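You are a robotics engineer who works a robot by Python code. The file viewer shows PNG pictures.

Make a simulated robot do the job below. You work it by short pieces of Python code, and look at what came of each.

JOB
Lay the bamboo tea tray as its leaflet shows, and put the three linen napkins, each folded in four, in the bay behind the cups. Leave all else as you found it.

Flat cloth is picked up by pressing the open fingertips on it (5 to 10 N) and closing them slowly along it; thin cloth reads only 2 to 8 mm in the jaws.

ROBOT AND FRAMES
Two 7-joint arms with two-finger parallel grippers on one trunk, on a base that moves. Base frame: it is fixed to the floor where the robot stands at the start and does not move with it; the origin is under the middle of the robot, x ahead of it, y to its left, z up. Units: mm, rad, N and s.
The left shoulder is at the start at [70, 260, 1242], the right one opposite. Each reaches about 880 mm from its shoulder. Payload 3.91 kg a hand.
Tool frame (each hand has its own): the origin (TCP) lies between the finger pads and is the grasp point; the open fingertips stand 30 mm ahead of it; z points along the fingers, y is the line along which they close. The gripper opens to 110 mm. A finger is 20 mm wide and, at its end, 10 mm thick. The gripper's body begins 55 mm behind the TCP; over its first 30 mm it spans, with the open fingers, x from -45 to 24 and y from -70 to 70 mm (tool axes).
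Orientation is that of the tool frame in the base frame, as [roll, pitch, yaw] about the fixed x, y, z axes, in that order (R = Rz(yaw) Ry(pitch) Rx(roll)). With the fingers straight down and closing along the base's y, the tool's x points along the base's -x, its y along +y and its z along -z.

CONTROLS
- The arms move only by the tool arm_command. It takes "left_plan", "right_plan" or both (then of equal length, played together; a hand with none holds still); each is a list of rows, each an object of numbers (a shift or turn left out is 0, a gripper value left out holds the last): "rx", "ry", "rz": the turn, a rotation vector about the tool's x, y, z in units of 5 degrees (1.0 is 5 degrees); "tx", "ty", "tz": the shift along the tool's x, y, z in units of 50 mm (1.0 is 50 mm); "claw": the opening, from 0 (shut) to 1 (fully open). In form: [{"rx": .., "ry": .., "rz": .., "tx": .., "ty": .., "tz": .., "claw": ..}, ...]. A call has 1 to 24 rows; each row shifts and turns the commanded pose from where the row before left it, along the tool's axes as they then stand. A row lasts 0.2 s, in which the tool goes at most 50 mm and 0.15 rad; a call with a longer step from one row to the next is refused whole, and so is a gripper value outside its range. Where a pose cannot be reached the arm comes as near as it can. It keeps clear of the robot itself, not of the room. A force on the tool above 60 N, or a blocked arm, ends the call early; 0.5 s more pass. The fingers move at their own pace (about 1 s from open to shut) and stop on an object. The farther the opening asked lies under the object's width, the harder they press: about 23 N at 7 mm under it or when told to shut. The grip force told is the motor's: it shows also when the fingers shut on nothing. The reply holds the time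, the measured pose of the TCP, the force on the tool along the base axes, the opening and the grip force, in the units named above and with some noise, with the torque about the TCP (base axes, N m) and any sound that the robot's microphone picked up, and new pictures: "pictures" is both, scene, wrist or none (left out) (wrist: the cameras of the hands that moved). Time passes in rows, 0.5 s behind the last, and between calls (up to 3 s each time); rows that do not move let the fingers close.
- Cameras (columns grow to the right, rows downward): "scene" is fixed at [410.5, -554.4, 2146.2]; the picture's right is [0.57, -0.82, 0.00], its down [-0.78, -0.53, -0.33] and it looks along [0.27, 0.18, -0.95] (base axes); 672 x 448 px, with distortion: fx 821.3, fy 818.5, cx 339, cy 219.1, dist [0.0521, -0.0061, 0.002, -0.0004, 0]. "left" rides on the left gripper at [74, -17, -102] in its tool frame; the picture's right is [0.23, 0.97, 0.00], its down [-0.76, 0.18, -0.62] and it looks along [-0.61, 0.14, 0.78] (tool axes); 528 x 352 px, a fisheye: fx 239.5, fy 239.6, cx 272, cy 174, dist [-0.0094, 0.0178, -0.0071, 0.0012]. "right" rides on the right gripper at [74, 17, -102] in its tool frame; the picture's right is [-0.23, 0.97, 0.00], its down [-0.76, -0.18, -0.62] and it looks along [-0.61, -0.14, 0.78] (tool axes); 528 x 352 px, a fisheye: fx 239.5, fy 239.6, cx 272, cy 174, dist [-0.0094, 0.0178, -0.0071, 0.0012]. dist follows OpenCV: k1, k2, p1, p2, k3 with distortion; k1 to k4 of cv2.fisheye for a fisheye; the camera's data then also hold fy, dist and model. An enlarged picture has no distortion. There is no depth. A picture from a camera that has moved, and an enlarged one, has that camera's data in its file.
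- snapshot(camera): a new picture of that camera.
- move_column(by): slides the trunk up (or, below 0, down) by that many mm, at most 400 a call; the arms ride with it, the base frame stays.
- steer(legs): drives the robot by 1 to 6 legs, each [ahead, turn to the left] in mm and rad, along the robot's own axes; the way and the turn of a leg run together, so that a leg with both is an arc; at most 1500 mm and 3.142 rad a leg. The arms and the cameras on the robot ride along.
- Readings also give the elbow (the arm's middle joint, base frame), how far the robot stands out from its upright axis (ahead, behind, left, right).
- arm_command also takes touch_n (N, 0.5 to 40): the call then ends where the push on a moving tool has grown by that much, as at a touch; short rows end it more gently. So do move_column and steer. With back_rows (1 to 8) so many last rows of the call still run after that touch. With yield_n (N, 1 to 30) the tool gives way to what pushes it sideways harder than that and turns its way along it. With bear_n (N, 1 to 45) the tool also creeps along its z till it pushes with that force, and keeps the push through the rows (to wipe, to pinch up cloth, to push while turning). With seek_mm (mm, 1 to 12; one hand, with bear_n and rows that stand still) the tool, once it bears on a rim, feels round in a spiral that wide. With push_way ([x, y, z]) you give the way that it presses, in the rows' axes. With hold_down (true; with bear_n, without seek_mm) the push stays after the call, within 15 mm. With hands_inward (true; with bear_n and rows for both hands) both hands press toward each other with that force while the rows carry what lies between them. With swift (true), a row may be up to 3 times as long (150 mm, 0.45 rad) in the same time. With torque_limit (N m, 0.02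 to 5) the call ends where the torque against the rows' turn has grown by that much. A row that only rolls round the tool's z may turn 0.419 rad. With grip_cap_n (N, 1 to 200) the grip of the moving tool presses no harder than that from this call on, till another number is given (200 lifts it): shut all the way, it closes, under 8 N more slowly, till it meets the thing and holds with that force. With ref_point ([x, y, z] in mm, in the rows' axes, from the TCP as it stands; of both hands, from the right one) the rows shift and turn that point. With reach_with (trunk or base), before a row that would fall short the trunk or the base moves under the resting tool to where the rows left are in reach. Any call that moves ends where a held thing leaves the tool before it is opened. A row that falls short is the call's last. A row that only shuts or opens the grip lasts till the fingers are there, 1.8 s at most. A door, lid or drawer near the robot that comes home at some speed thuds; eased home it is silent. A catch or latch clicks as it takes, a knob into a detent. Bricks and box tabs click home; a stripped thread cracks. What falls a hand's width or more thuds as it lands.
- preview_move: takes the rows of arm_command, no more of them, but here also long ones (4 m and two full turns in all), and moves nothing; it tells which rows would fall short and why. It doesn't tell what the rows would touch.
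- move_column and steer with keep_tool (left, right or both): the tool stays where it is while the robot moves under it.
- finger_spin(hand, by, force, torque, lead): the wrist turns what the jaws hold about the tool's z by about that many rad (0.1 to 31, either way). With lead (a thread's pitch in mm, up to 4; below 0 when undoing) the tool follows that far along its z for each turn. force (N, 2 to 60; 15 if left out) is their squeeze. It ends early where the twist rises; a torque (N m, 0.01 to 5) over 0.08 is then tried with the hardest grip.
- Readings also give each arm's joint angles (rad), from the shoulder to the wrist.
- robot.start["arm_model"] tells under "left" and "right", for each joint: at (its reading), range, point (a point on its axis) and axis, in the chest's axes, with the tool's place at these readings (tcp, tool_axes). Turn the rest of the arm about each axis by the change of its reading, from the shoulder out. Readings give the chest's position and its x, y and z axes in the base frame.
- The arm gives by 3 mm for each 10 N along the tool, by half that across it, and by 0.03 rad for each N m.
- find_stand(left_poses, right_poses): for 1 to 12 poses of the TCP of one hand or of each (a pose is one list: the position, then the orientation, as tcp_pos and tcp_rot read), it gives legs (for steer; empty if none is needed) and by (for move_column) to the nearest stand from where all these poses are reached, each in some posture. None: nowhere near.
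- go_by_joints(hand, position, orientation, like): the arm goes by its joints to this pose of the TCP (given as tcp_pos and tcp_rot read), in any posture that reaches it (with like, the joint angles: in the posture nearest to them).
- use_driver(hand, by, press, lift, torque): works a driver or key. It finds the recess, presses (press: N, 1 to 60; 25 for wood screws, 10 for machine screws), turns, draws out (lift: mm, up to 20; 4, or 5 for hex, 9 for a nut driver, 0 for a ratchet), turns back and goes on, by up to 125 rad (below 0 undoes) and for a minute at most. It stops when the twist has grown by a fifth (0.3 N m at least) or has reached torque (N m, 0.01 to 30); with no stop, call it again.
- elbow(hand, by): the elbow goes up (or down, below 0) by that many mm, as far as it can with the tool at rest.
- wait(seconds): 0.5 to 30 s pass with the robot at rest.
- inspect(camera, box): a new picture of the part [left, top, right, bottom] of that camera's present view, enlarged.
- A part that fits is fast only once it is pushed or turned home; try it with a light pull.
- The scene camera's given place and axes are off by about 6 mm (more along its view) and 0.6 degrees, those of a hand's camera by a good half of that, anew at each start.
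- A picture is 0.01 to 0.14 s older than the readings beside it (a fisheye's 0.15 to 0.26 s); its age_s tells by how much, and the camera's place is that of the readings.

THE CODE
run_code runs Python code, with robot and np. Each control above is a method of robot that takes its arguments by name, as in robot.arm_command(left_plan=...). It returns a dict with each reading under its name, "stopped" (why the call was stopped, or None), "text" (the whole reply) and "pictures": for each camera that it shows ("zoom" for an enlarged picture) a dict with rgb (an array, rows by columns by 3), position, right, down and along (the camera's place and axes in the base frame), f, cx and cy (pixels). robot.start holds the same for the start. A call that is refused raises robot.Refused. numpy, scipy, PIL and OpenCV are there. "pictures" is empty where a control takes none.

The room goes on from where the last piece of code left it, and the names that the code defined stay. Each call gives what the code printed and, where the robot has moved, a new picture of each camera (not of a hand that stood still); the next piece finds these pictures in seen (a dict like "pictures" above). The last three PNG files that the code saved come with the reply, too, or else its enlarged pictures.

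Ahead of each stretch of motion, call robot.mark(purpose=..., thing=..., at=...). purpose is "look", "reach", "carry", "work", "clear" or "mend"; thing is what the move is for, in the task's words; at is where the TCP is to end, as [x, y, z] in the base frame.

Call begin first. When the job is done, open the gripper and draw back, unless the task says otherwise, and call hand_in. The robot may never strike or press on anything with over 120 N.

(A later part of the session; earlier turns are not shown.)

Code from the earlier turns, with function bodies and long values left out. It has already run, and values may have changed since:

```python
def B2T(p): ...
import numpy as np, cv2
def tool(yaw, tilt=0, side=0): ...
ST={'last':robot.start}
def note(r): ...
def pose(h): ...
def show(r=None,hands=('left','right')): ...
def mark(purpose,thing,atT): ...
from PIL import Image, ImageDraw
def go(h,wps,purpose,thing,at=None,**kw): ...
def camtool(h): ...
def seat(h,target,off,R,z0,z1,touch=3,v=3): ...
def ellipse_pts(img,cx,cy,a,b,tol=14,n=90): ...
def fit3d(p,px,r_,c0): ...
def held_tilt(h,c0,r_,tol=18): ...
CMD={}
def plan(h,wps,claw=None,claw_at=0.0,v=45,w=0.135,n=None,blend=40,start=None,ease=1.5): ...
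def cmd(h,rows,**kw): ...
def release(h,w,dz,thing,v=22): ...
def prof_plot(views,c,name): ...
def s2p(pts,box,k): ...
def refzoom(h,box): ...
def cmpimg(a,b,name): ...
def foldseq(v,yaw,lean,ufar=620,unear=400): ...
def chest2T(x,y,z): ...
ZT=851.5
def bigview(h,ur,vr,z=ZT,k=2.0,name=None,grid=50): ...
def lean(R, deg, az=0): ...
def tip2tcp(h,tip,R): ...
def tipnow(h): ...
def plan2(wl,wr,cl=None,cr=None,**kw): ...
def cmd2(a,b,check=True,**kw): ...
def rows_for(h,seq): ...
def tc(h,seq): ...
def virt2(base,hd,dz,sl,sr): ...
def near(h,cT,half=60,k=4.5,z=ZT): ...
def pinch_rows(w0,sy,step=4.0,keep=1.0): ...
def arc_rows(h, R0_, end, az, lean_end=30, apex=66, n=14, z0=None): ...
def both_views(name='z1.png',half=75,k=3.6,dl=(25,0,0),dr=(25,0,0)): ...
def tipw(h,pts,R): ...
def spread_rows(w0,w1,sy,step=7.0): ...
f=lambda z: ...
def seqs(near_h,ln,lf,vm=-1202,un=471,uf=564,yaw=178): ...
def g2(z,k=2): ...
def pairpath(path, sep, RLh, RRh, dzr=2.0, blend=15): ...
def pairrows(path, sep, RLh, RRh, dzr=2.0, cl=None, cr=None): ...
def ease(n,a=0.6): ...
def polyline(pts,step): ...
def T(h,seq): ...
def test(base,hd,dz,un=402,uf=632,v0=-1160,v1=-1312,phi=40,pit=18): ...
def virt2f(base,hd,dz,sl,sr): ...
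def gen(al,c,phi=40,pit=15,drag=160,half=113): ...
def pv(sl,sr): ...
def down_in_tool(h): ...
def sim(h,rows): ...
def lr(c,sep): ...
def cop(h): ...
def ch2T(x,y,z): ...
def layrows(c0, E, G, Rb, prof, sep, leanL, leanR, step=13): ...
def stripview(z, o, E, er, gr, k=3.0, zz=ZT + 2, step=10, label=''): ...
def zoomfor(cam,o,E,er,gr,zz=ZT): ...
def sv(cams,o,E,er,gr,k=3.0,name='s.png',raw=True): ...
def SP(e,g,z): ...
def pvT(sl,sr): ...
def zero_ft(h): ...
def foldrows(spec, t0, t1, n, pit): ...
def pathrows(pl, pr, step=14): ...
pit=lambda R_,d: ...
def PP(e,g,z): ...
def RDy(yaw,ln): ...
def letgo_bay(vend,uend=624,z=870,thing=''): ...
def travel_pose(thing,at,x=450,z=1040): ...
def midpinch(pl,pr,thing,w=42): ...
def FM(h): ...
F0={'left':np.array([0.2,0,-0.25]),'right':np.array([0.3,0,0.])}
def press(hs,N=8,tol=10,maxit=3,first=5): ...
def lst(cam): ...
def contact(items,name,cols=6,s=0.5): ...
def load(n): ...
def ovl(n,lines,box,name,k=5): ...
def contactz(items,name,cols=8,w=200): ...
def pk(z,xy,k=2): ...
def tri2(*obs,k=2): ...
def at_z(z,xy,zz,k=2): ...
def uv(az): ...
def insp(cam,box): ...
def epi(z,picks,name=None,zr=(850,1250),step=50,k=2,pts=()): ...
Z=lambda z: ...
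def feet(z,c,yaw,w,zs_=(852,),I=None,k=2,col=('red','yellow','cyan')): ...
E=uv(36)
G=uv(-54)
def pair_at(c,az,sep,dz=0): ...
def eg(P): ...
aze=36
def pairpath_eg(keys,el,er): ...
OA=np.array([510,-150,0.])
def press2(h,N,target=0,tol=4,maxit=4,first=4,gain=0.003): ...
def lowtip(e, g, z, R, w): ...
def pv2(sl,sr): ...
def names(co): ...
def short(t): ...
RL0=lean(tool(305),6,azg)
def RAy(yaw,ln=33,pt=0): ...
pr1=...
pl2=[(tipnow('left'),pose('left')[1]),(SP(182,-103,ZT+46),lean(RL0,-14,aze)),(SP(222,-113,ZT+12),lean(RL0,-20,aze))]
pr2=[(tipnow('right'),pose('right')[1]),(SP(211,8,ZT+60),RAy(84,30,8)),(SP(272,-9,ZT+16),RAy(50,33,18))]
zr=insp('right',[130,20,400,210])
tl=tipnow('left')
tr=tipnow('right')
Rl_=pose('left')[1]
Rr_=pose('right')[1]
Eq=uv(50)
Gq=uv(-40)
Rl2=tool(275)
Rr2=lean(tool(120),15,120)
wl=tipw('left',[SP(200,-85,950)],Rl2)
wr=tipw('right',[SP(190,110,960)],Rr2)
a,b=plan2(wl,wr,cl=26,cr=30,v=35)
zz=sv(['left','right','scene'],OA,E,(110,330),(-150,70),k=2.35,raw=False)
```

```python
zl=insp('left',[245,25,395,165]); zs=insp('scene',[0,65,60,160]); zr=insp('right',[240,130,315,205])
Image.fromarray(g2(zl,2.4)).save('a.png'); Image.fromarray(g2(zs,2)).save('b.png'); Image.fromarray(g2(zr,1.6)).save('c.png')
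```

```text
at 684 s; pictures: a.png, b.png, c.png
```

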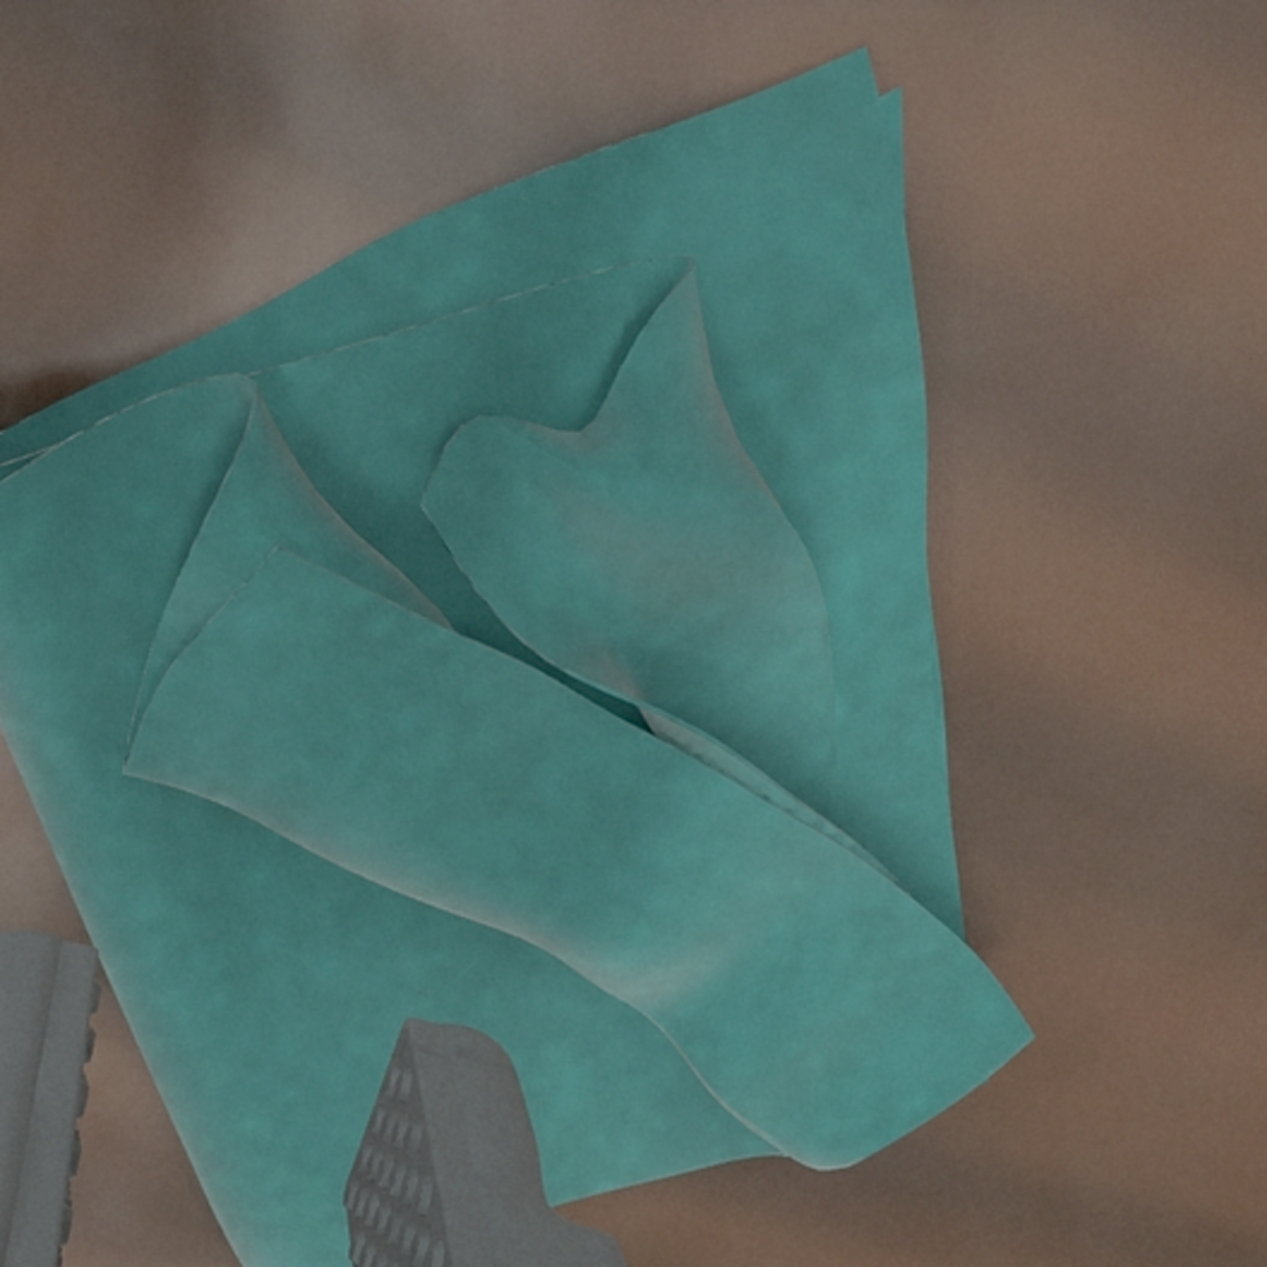

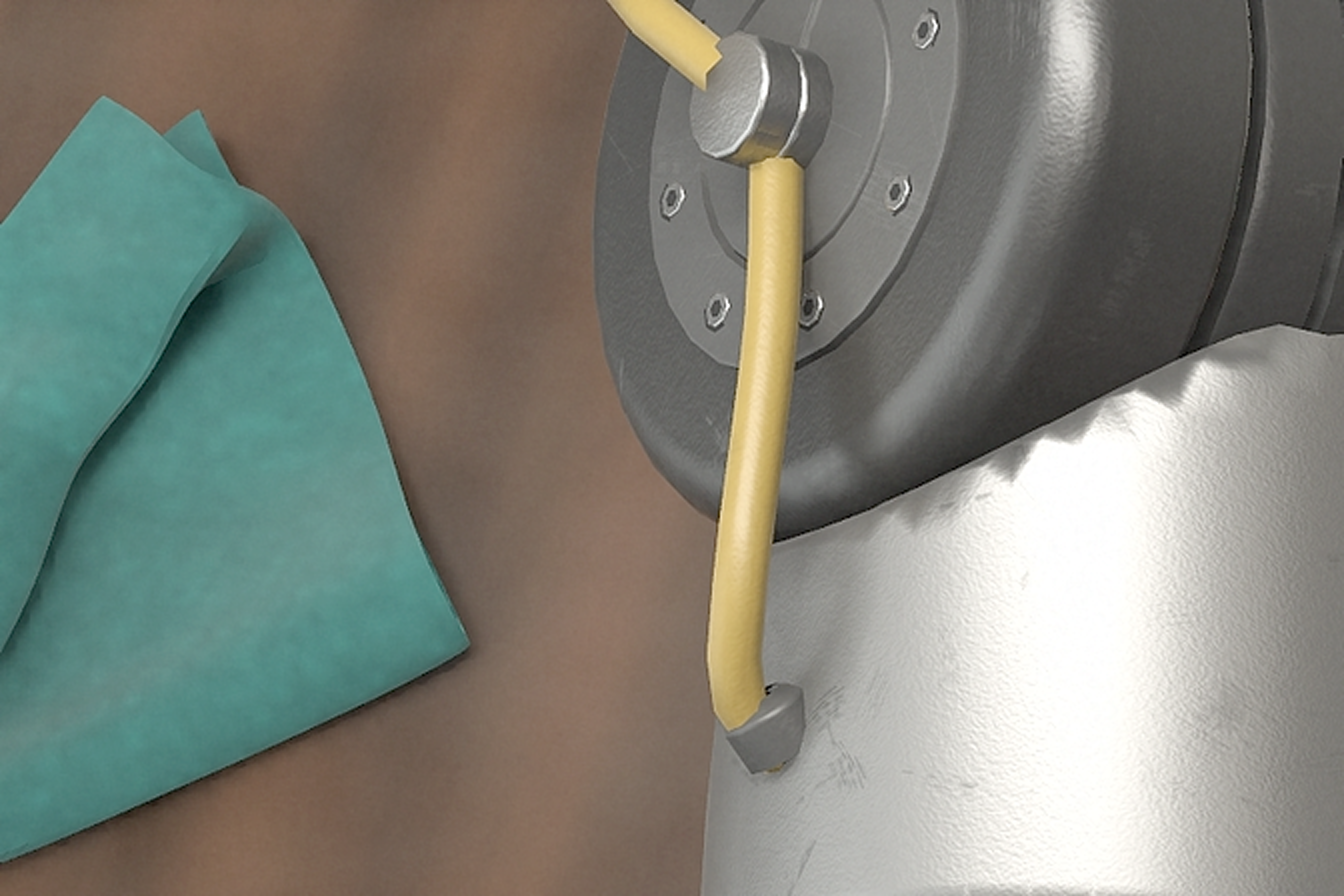

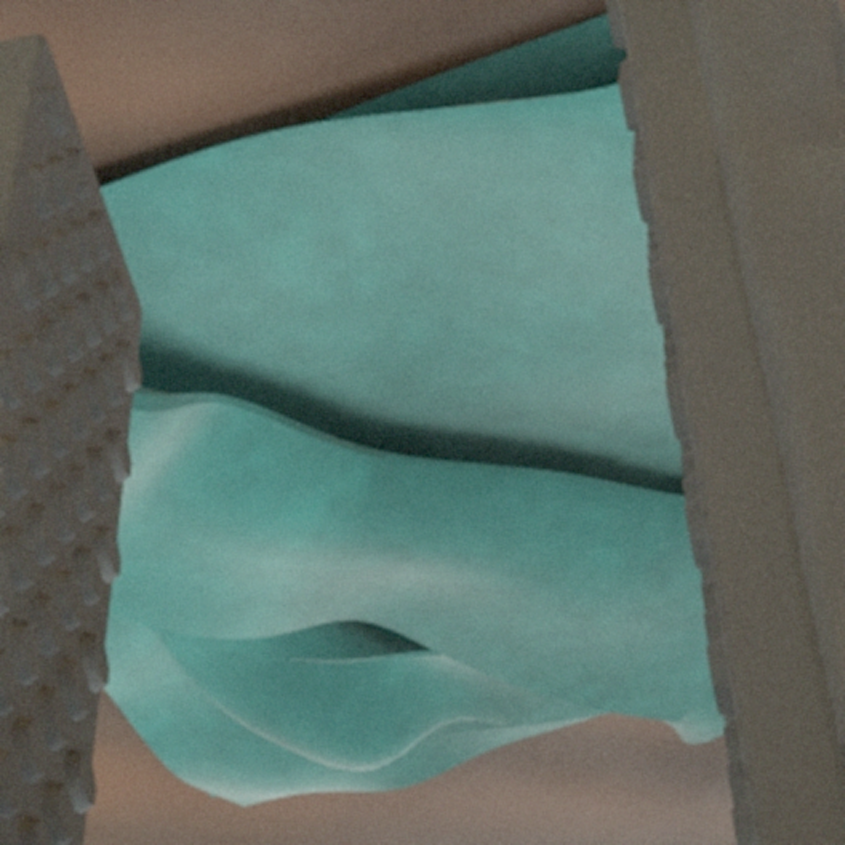

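```python
Rr2=lean(tool(126),25,126); Rl2=lean(tool(327),5,57-90); Es=uv(57)
rear=SP(226,-114,0)   # middle of the rear fingertip
cL=rear+(5+30)*Es
wl=tipw('left',[np.r_[cL[:2],905],np.r_[cL[:2],876]],Rl2); wr=tipw('right',[SP(196,15,900),SP(196,-8,866)],Rr2)
a,b=plan2(wl,wr,cl=60,cr=10,v=30); mark('mend','teal napkin',wl[-1][0]); r=cmd2(a,b); zero_ft('left'); zero_ft('right')
r=note(robot.arm_command(right_plan=[{}]*4,bear_n=4,push_way=down_in_tool('right'))); print(eg(tipnow('right')),FM('right')[0]-F0['right'])
zl=insp('left',[170,30,400,210]); feet(zl,cL,327,60,(856,),k=2).save('a.png')
```

```text
t 686.0 stopped: None
left T [642.7 106.5 905.2] yaw -33.1 z [0.069, -0.047, -0.996] F [ 0.2  0.  -0.5] M [-0.01  0.03  0.  ] w 59.5 g 0.0 q [ 1.69  0.41 -2.05  1.57 -1.07  0.07  2.06] elb [ 481.  280. 1264.]
right T [670.6 -38.8 892.3] yaw 125.9 z [-0.249, 0.341, -0.906] F [ 0.6 -0.1  0.8] M [-0.02  0.07  0.01] w 10.2 g 0.0 q [ 1.57 -0.14 -2.14  0.87 -0.81  0.71  0.72] elb [ 548. -284. 1220.]
  | left joints allow a turn about the tool's z of: [5.236, -1.047]
  | right joints allow a turn about the tool's z of: [2.967, -4.189]
  | stops so far: 3, the hardest at 73 N
[196.4  -8.4 861.9] [-0.14  0.17 -0.4 ]
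at 687 s; pictures: scene, right, left, a.png
```

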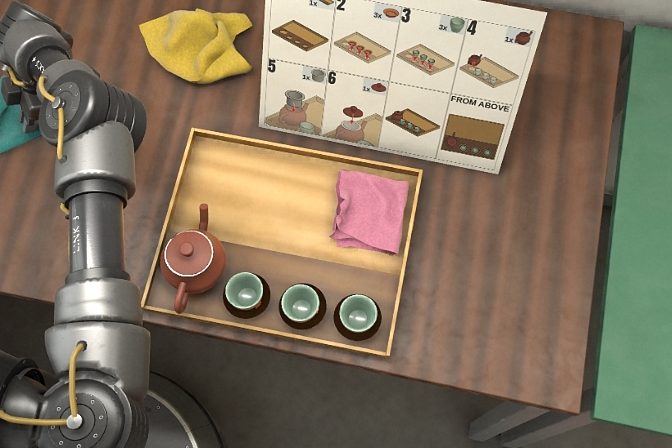

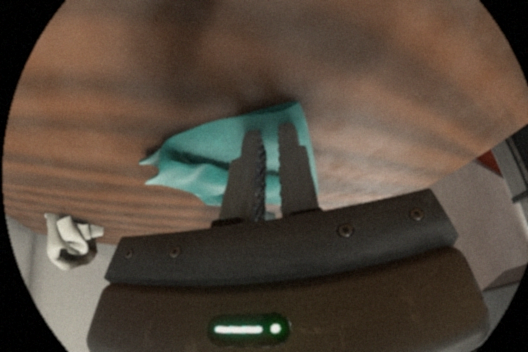

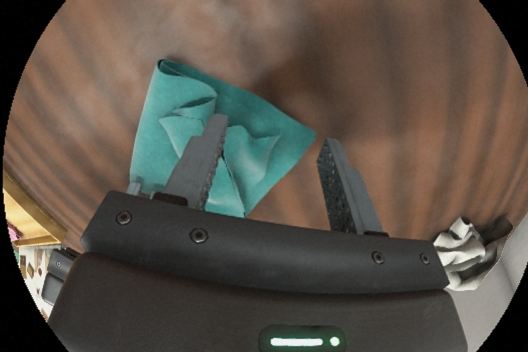

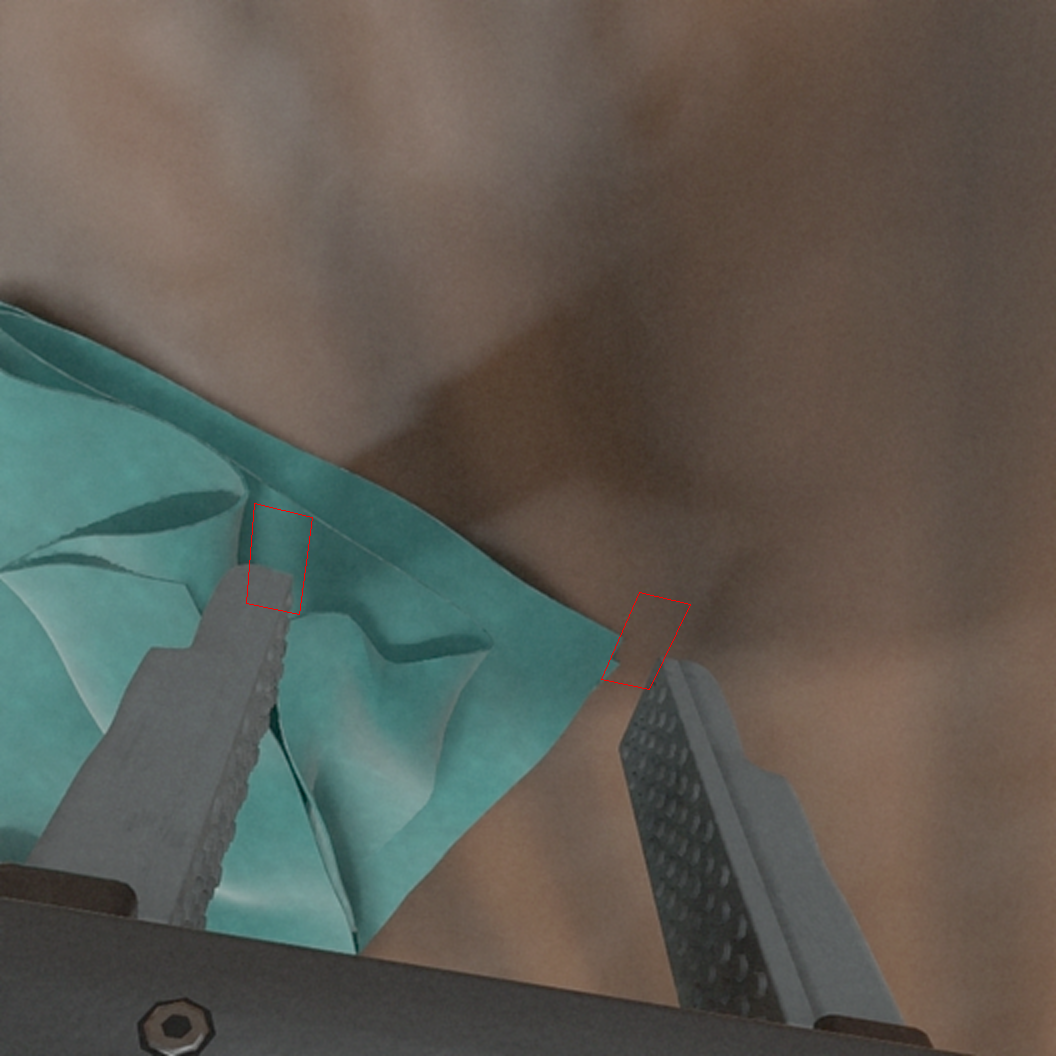

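```python
names=['tool','lean','uv','Z','pose','show','note','mark','plan','cmd','go','plan2','cmd2','tip2tcp','tipnow','tipw','rows_for','pinch_rows','spread_rows','pathrows','pair_at','pairpath_eg','layrows','sim','pv2','short','virt2f','basepose','legs_to','ch2T','zero_ft','cop','FM','press','press2','down_in_tool','midpinch','insp','g2','sv','topview','tri2','at_z','epi','feet','load','ovl','contact','corr','letgo_bay','travel_pose','RDy','SP','eg']
import os
zs=sv(['scene','left','right'],OA,E,(130,350),(-180,50),k=2.6)
show(ST['last']); print(eg(tipnow('left')),eg(tipnow('right')))
p=robot.snapshot(camera='scene')['pictures']['scene']; Image.fromarray(cv2.resize(p['rgb'],None,fx=2,fy=2,interpolation=cv2.INTER_CUBIC)).save('a.png')
```

```text
t 687.0 stopped: None
left T [642.7 106.4 905.5] yaw -33.2 z [0.069, -0.047, -0.996] F [ 0.3 -0.1 -0.6] M [-0.    0.02  0.  ] w 59.5 g 0.1 q [ 1.69  0.41 -2.05  1.57 -1.07  0.07  2.06] elb [ 481.  280. 1265.]
right T [671.3 -38.8 888.1] yaw 125.9 z [-0.249, 0.341, -0.906] F [0.4 0.  0.4] M [-0.02  0.05  0.01] w 10.2 g 0.1 q [ 1.56 -0.14 -2.15  0.86 -0.81  0.71  0.71] elb [ 547. -282. 1216.]
  | right joints allow a turn about the tool's z of: [2.967, -4.189]
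  | stops so far: 3, the hardest at 73 N
[ 259.5 -126.1  875.8] [196.4  -8.4 861.9]
at 687 s; pictures: s.png, a.png
```

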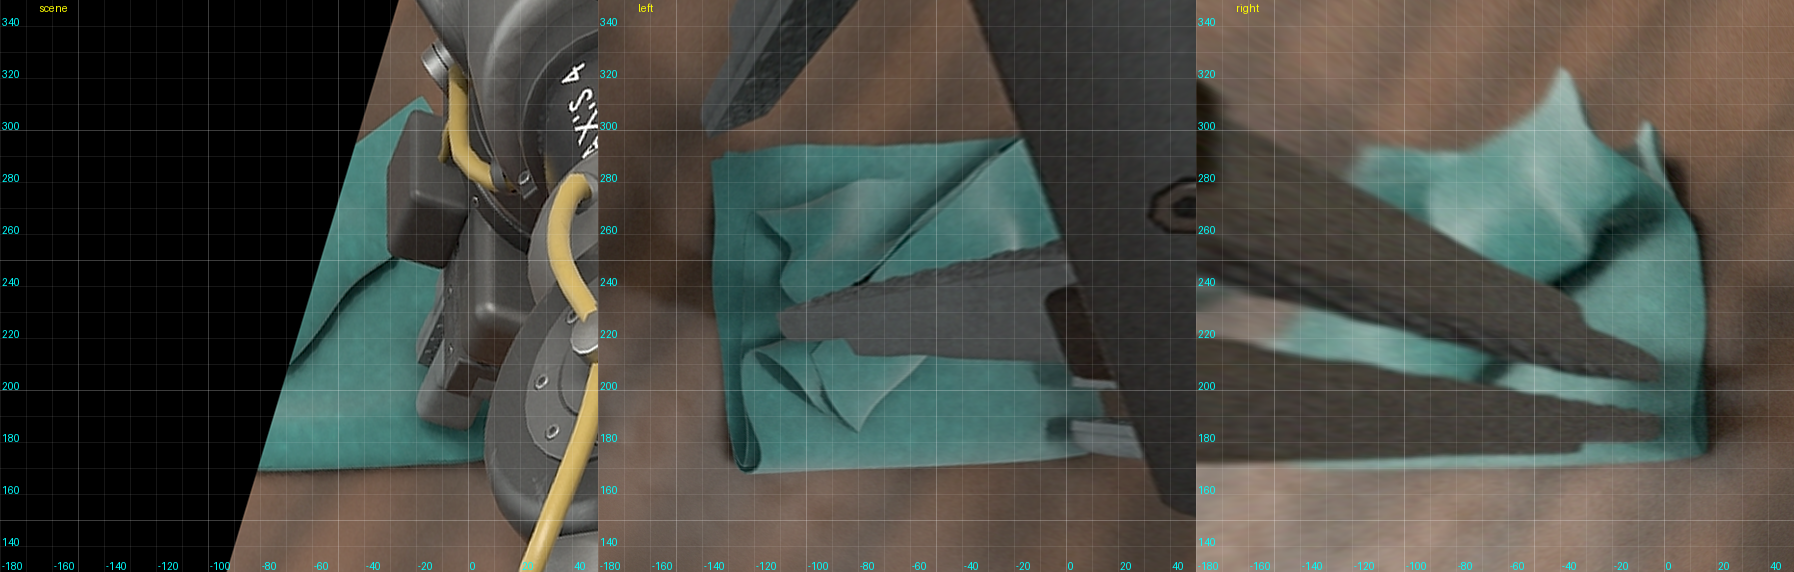

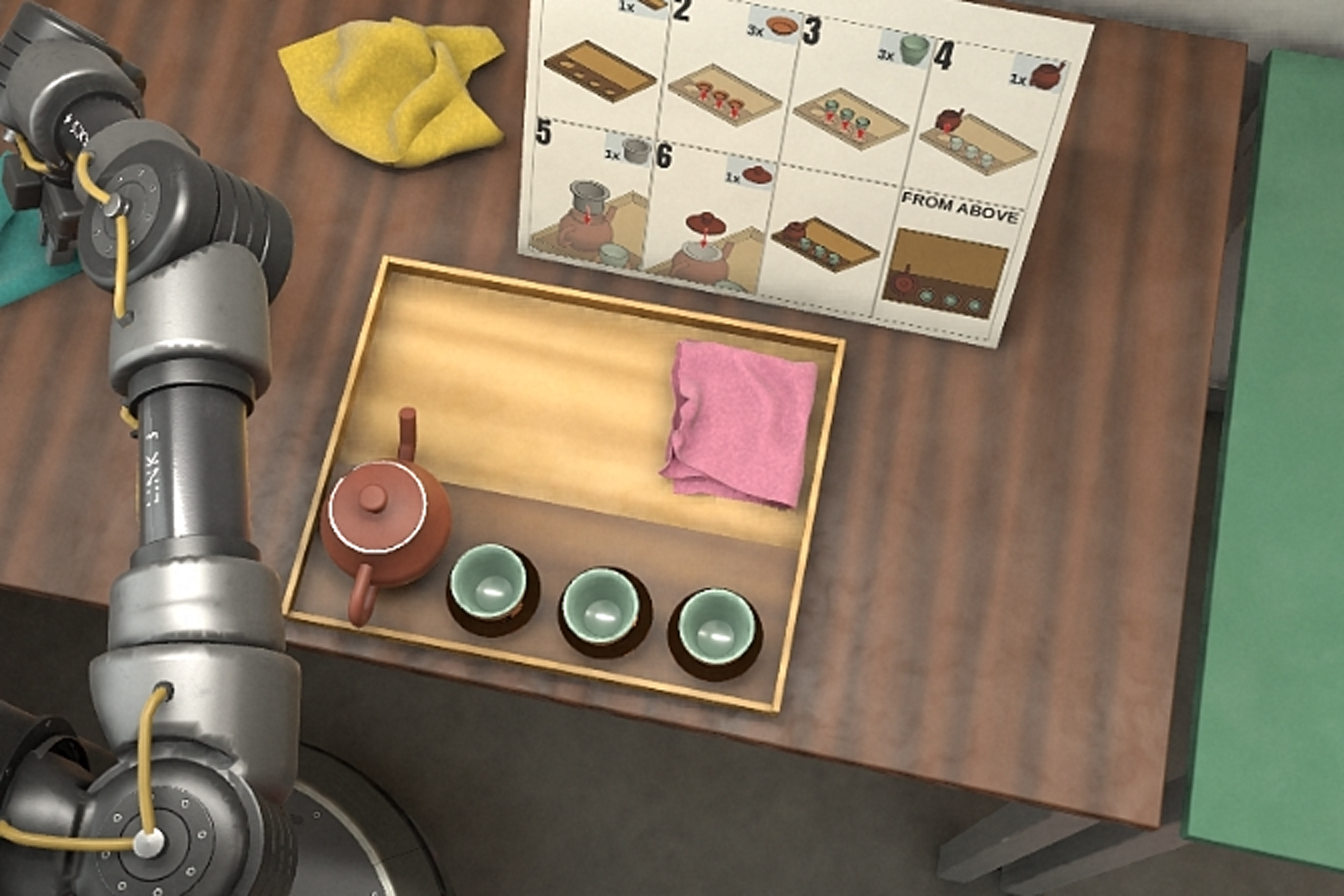

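```python
zl=zs[1]; print(zl['rgb'].shape)
I=feet(zl,cL,327,60,zs_=(852,860)); I.save('a.png')
Image.fromarray(g2(zs[2])).save('b.png')
print(cL,eg(cL),Es)
```

```text
(528, 528, 3)
[644.89 104.42   0.  ] [ 258.7 -126.5    0. ] [0.54 0.84 0.  ]
at 687 s; pictures: a.png, b.png
```

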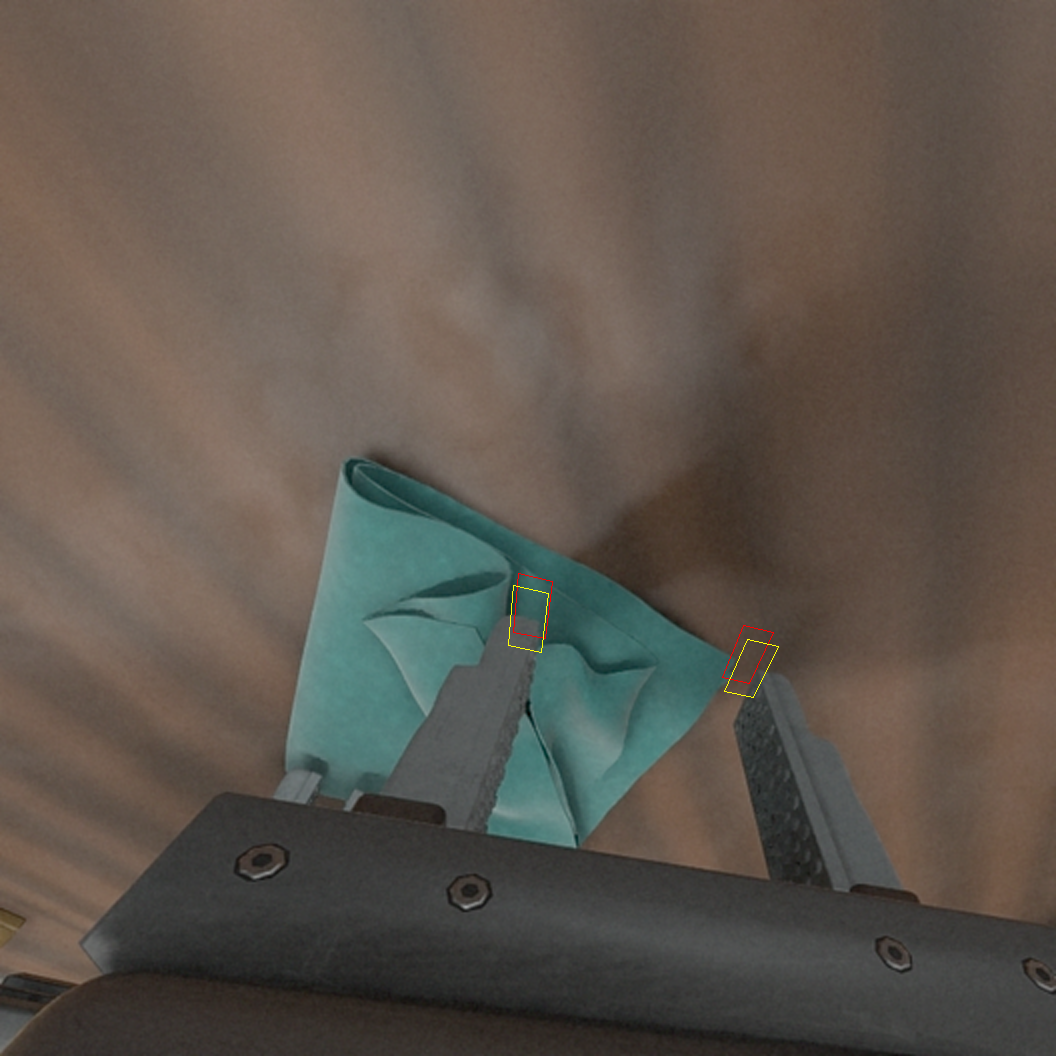

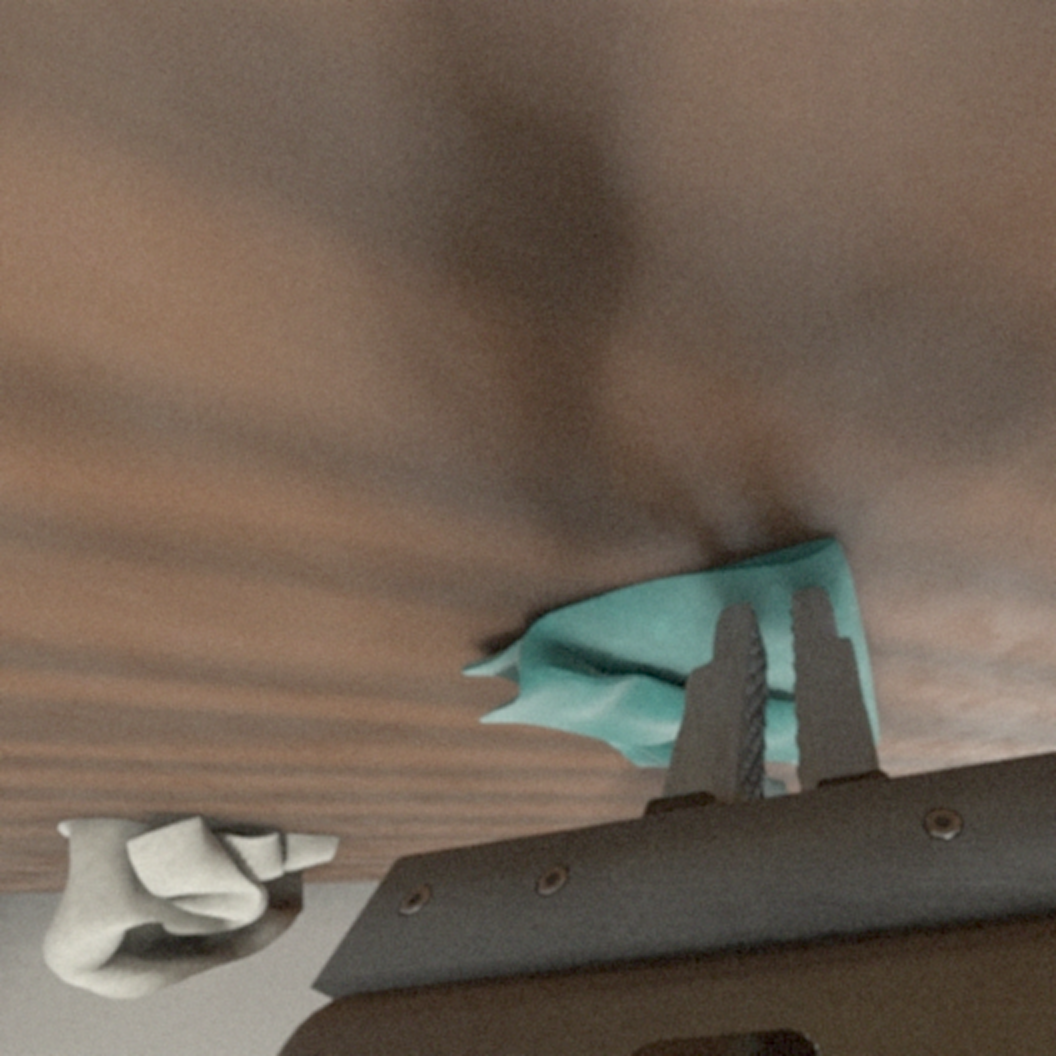

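```python
mark('work','teal napkin',B2T(pose('right')[0])-Z(6))
r=note(robot.arm_command(right_plan=[{}]*4,bear_n=4,push_way=down_in_tool('right'))); show(r,['right']); print(eg(tipnow('right')))
```

```text
t 688.0 stopped: None
right T [671.5 -38.7 883.8] yaw 125.9 z [-0.249, 0.341, -0.906] F [ 0.7 -0.5  3. ] M [ 0.07  0.09 -0.02] w 10.1 g 0.0 q [ 1.55 -0.15 -2.16  0.84 -0.8   0.72  0.71] elb [ 546. -281. 1213.]
  | right joints allow a turn about the tool's z of: [2.967, -4.189]
  | stops so far: 3, the hardest at 73 N
[196.6  -8.4 857.6]
at 688 s; pictures: scene, right
```

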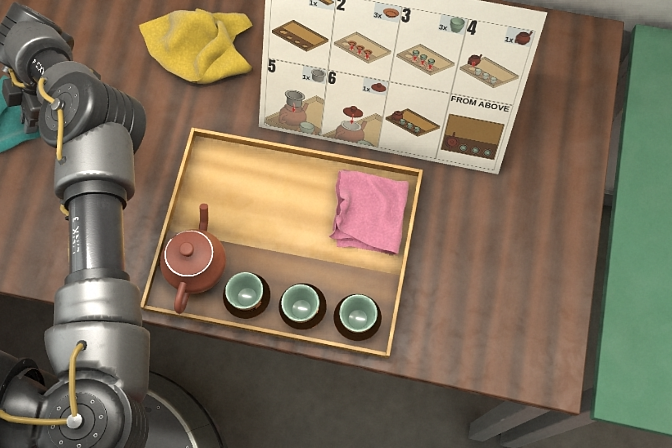

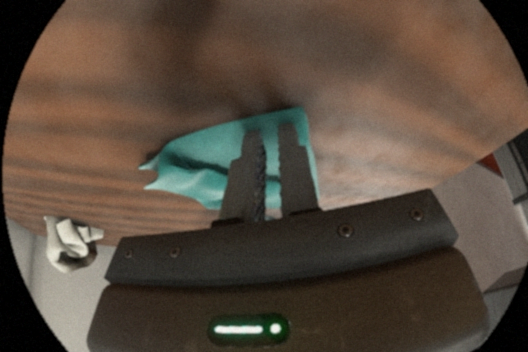

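```python
t0=tipnow('left'); tgt=np.r_[(t0+4*G)[:2],855.5]
wl=tipw('left',[tgt],Rl2)
mark('work','teal napkin',wl[-1][0]); r=cmd('left',plan('left',wl,v=8)); show(r,['left']); print(eg(tipnow('left')))
zs=sv(['left'],OA,E,(130,350),(-180,50),k=2.6); Image.fromarray(g2(zs[0])).save('a.png')
```

```text
t 689.3 stopped: None
left T [644.7 102.6 885.5] yaw -33.2 z [0.069, -0.047, -0.996] F [ 0.3 -0.1 -0.6] M [ 0.01  0.02 -0.01] w 59.5 g 0.0 q [ 1.65  0.4  -2.05  1.53 -1.04  0.05  2.04] elb [ 484.  274. 1250.]
  | left joints allow a turn about the tool's z of: [5.236, -1.047]
  | stops so far: 3, the hardest at 73 N
[ 258.8 -121.9  855.8]
at 689 s; pictures: scene, left, s.png, raw.png, a.png
```

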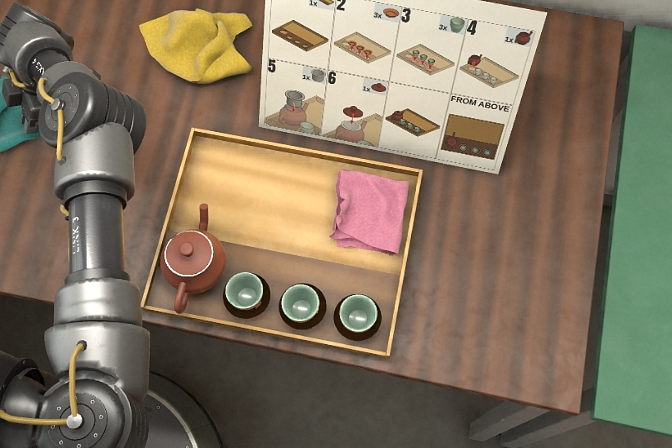

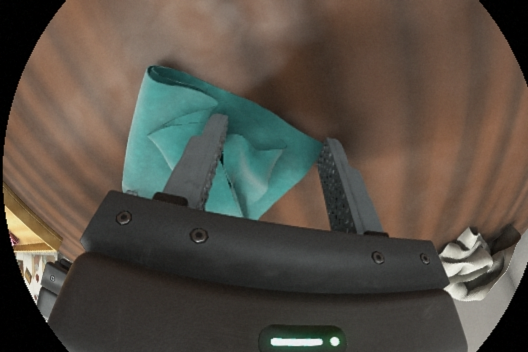

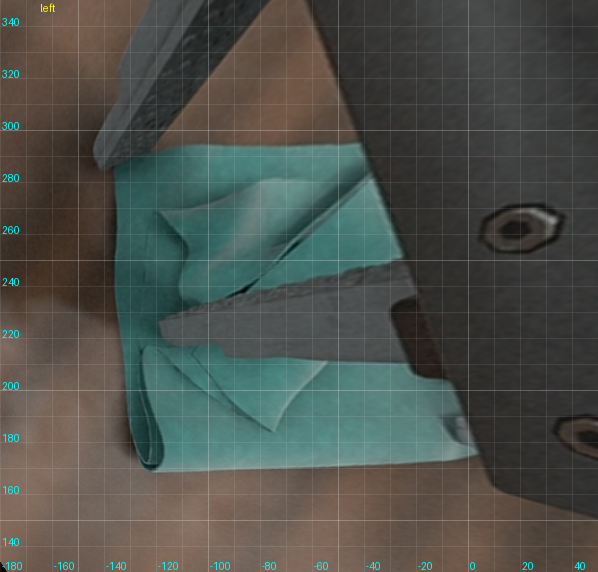

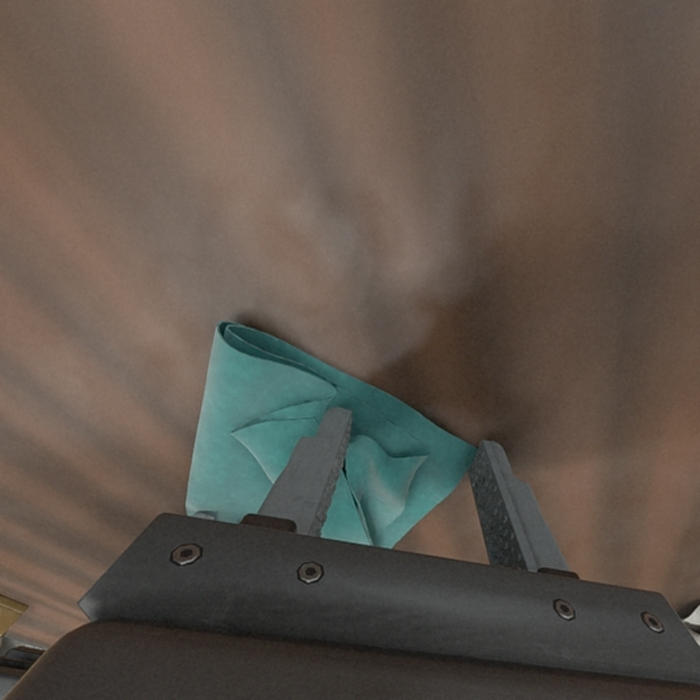

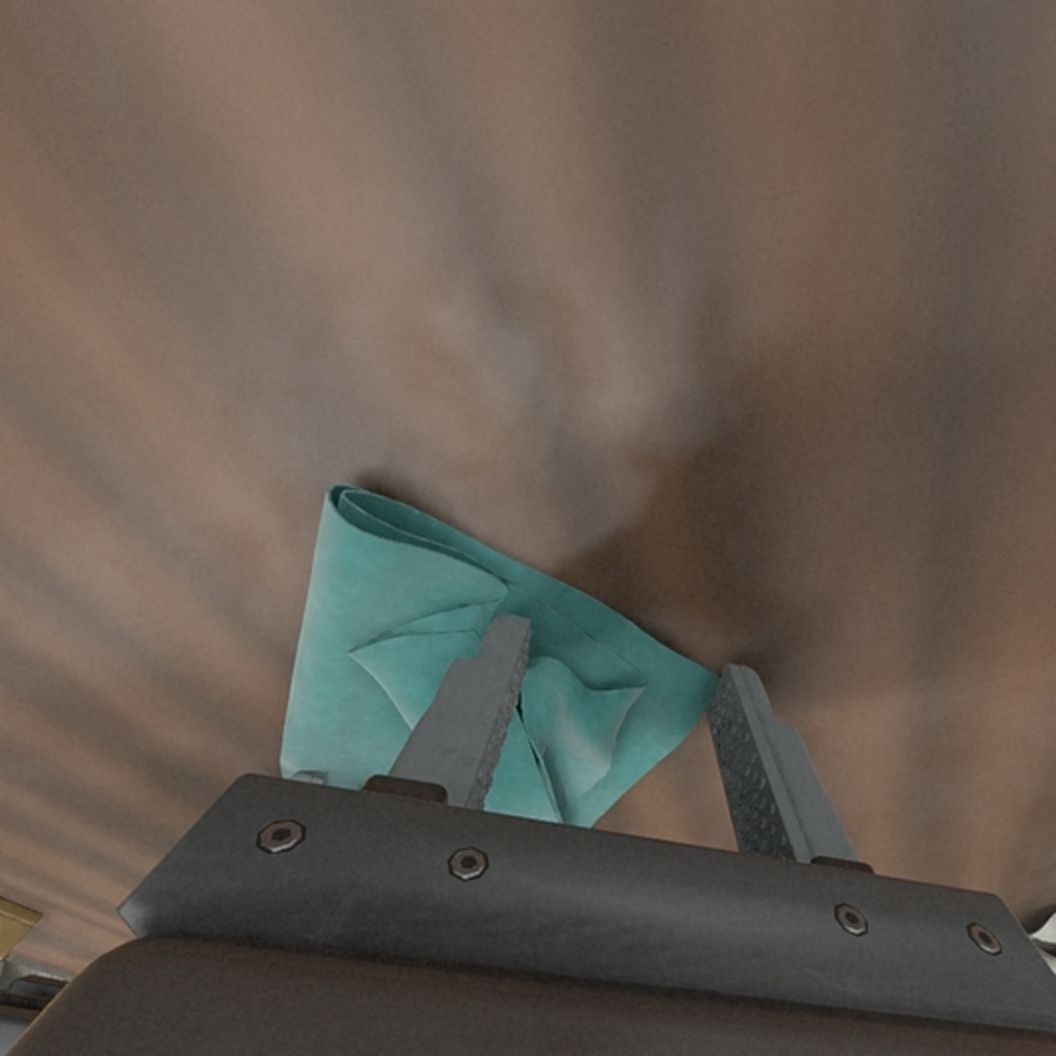

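```python
t0=tipnow('left'); tgt=np.r_[(t0+38*Es)[:2],855.0]
wl=tipw('left',[tgt],Rl2)
mark('work','teal napkin',wl[-1][0]+32*Es); r=cmd('left',plan('left',wl,v=8)); show(r,['left']); print(eg(tipnow('left')))
zs=sv(['left'],OA,E,(130,350),(-180,50),k=2.6,raw=False); Image.fromarray(g2(zs[0])).save('a.png')
```

```text
t 691.1 stopped: None
left T [665.6 135.2 885. ] yaw -33.1 z [0.069, -0.047, -0.996] F [ 0.1 -0.5 -0.6] M [0.04 0.01 0.  ] w 59.5 g 0.1 q [ 1.64  0.42 -2.07  1.43 -1.04  0.1   1.93] elb [ 480.  283. 1248.]
  | left joints allow a turn about the tool's z of: [5.061, -1.222]
  | stops so far: 3, the hardest at 73 N
[ 294.9 -135.9  855.3]
at 691 s; pictures: scene, left, s.png, a.png
```

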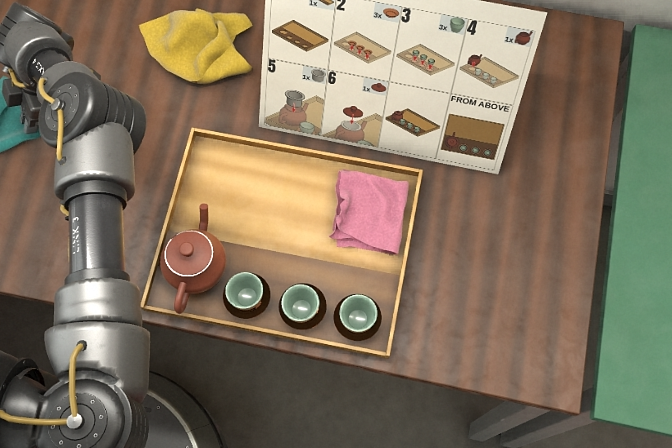

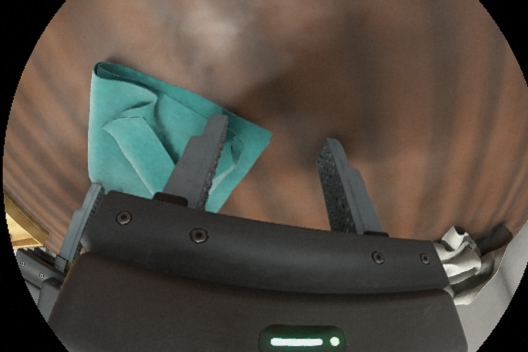

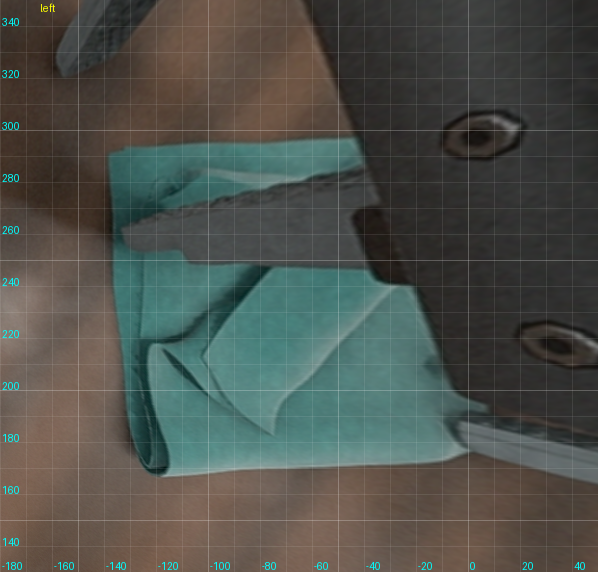

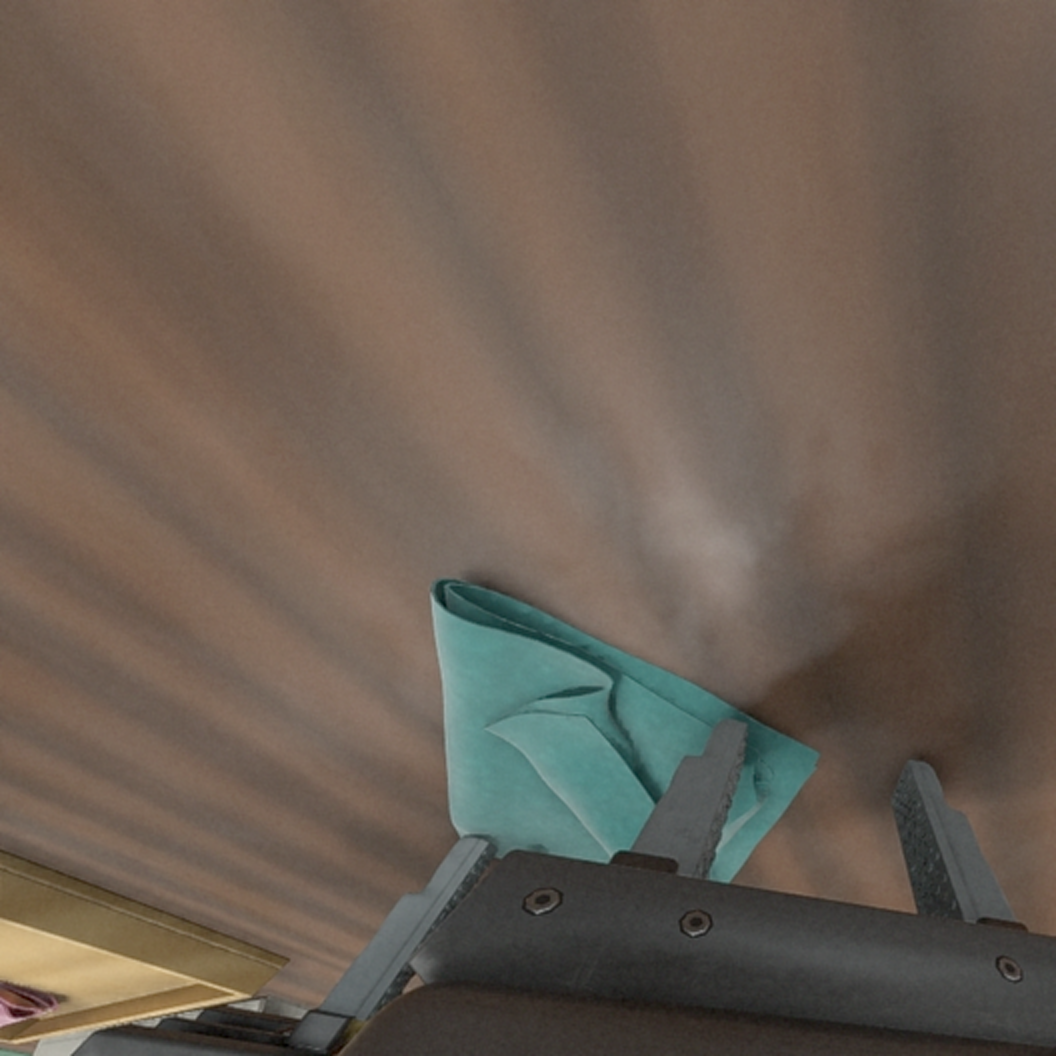

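```python
t0=tipnow('left'); tgt=np.r_[(t0+42*uv(48))[:2],854.6]
wl=tipw('left',[tgt],Rl2)
mark('work','teal napkin',wl[-1][0]); r=cmd('left',plan('left',wl,v=8)); show(r,['left']); print(eg(tipnow('left')))
zs=sv(['left'],OA,E,(130,350),(-180,50),k=2.6,raw=False); Image.fromarray(g2(zs[0])).save('a.png')
```

```text
t 692.7 stopped: None
left T [693.3 165.7 884. ] yaw -33.2 z [0.069, -0.047, -0.996] F [ 0.2 -0.3 -0.7] M [ 0.03  0.02 -0.01] w 59.5 g 0.1 q [ 1.65  0.4  -2.12  1.26 -1.    0.2   1.81] elb [ 482.  278. 1247.]
  | left joints allow a turn about the tool's z of: [5.061, -1.396]
  | stops so far: 3, the hardest at 73 N
[ 335.3 -144.3  854.3]
at 693 s; pictures: scene, left, s.png, a.png
```

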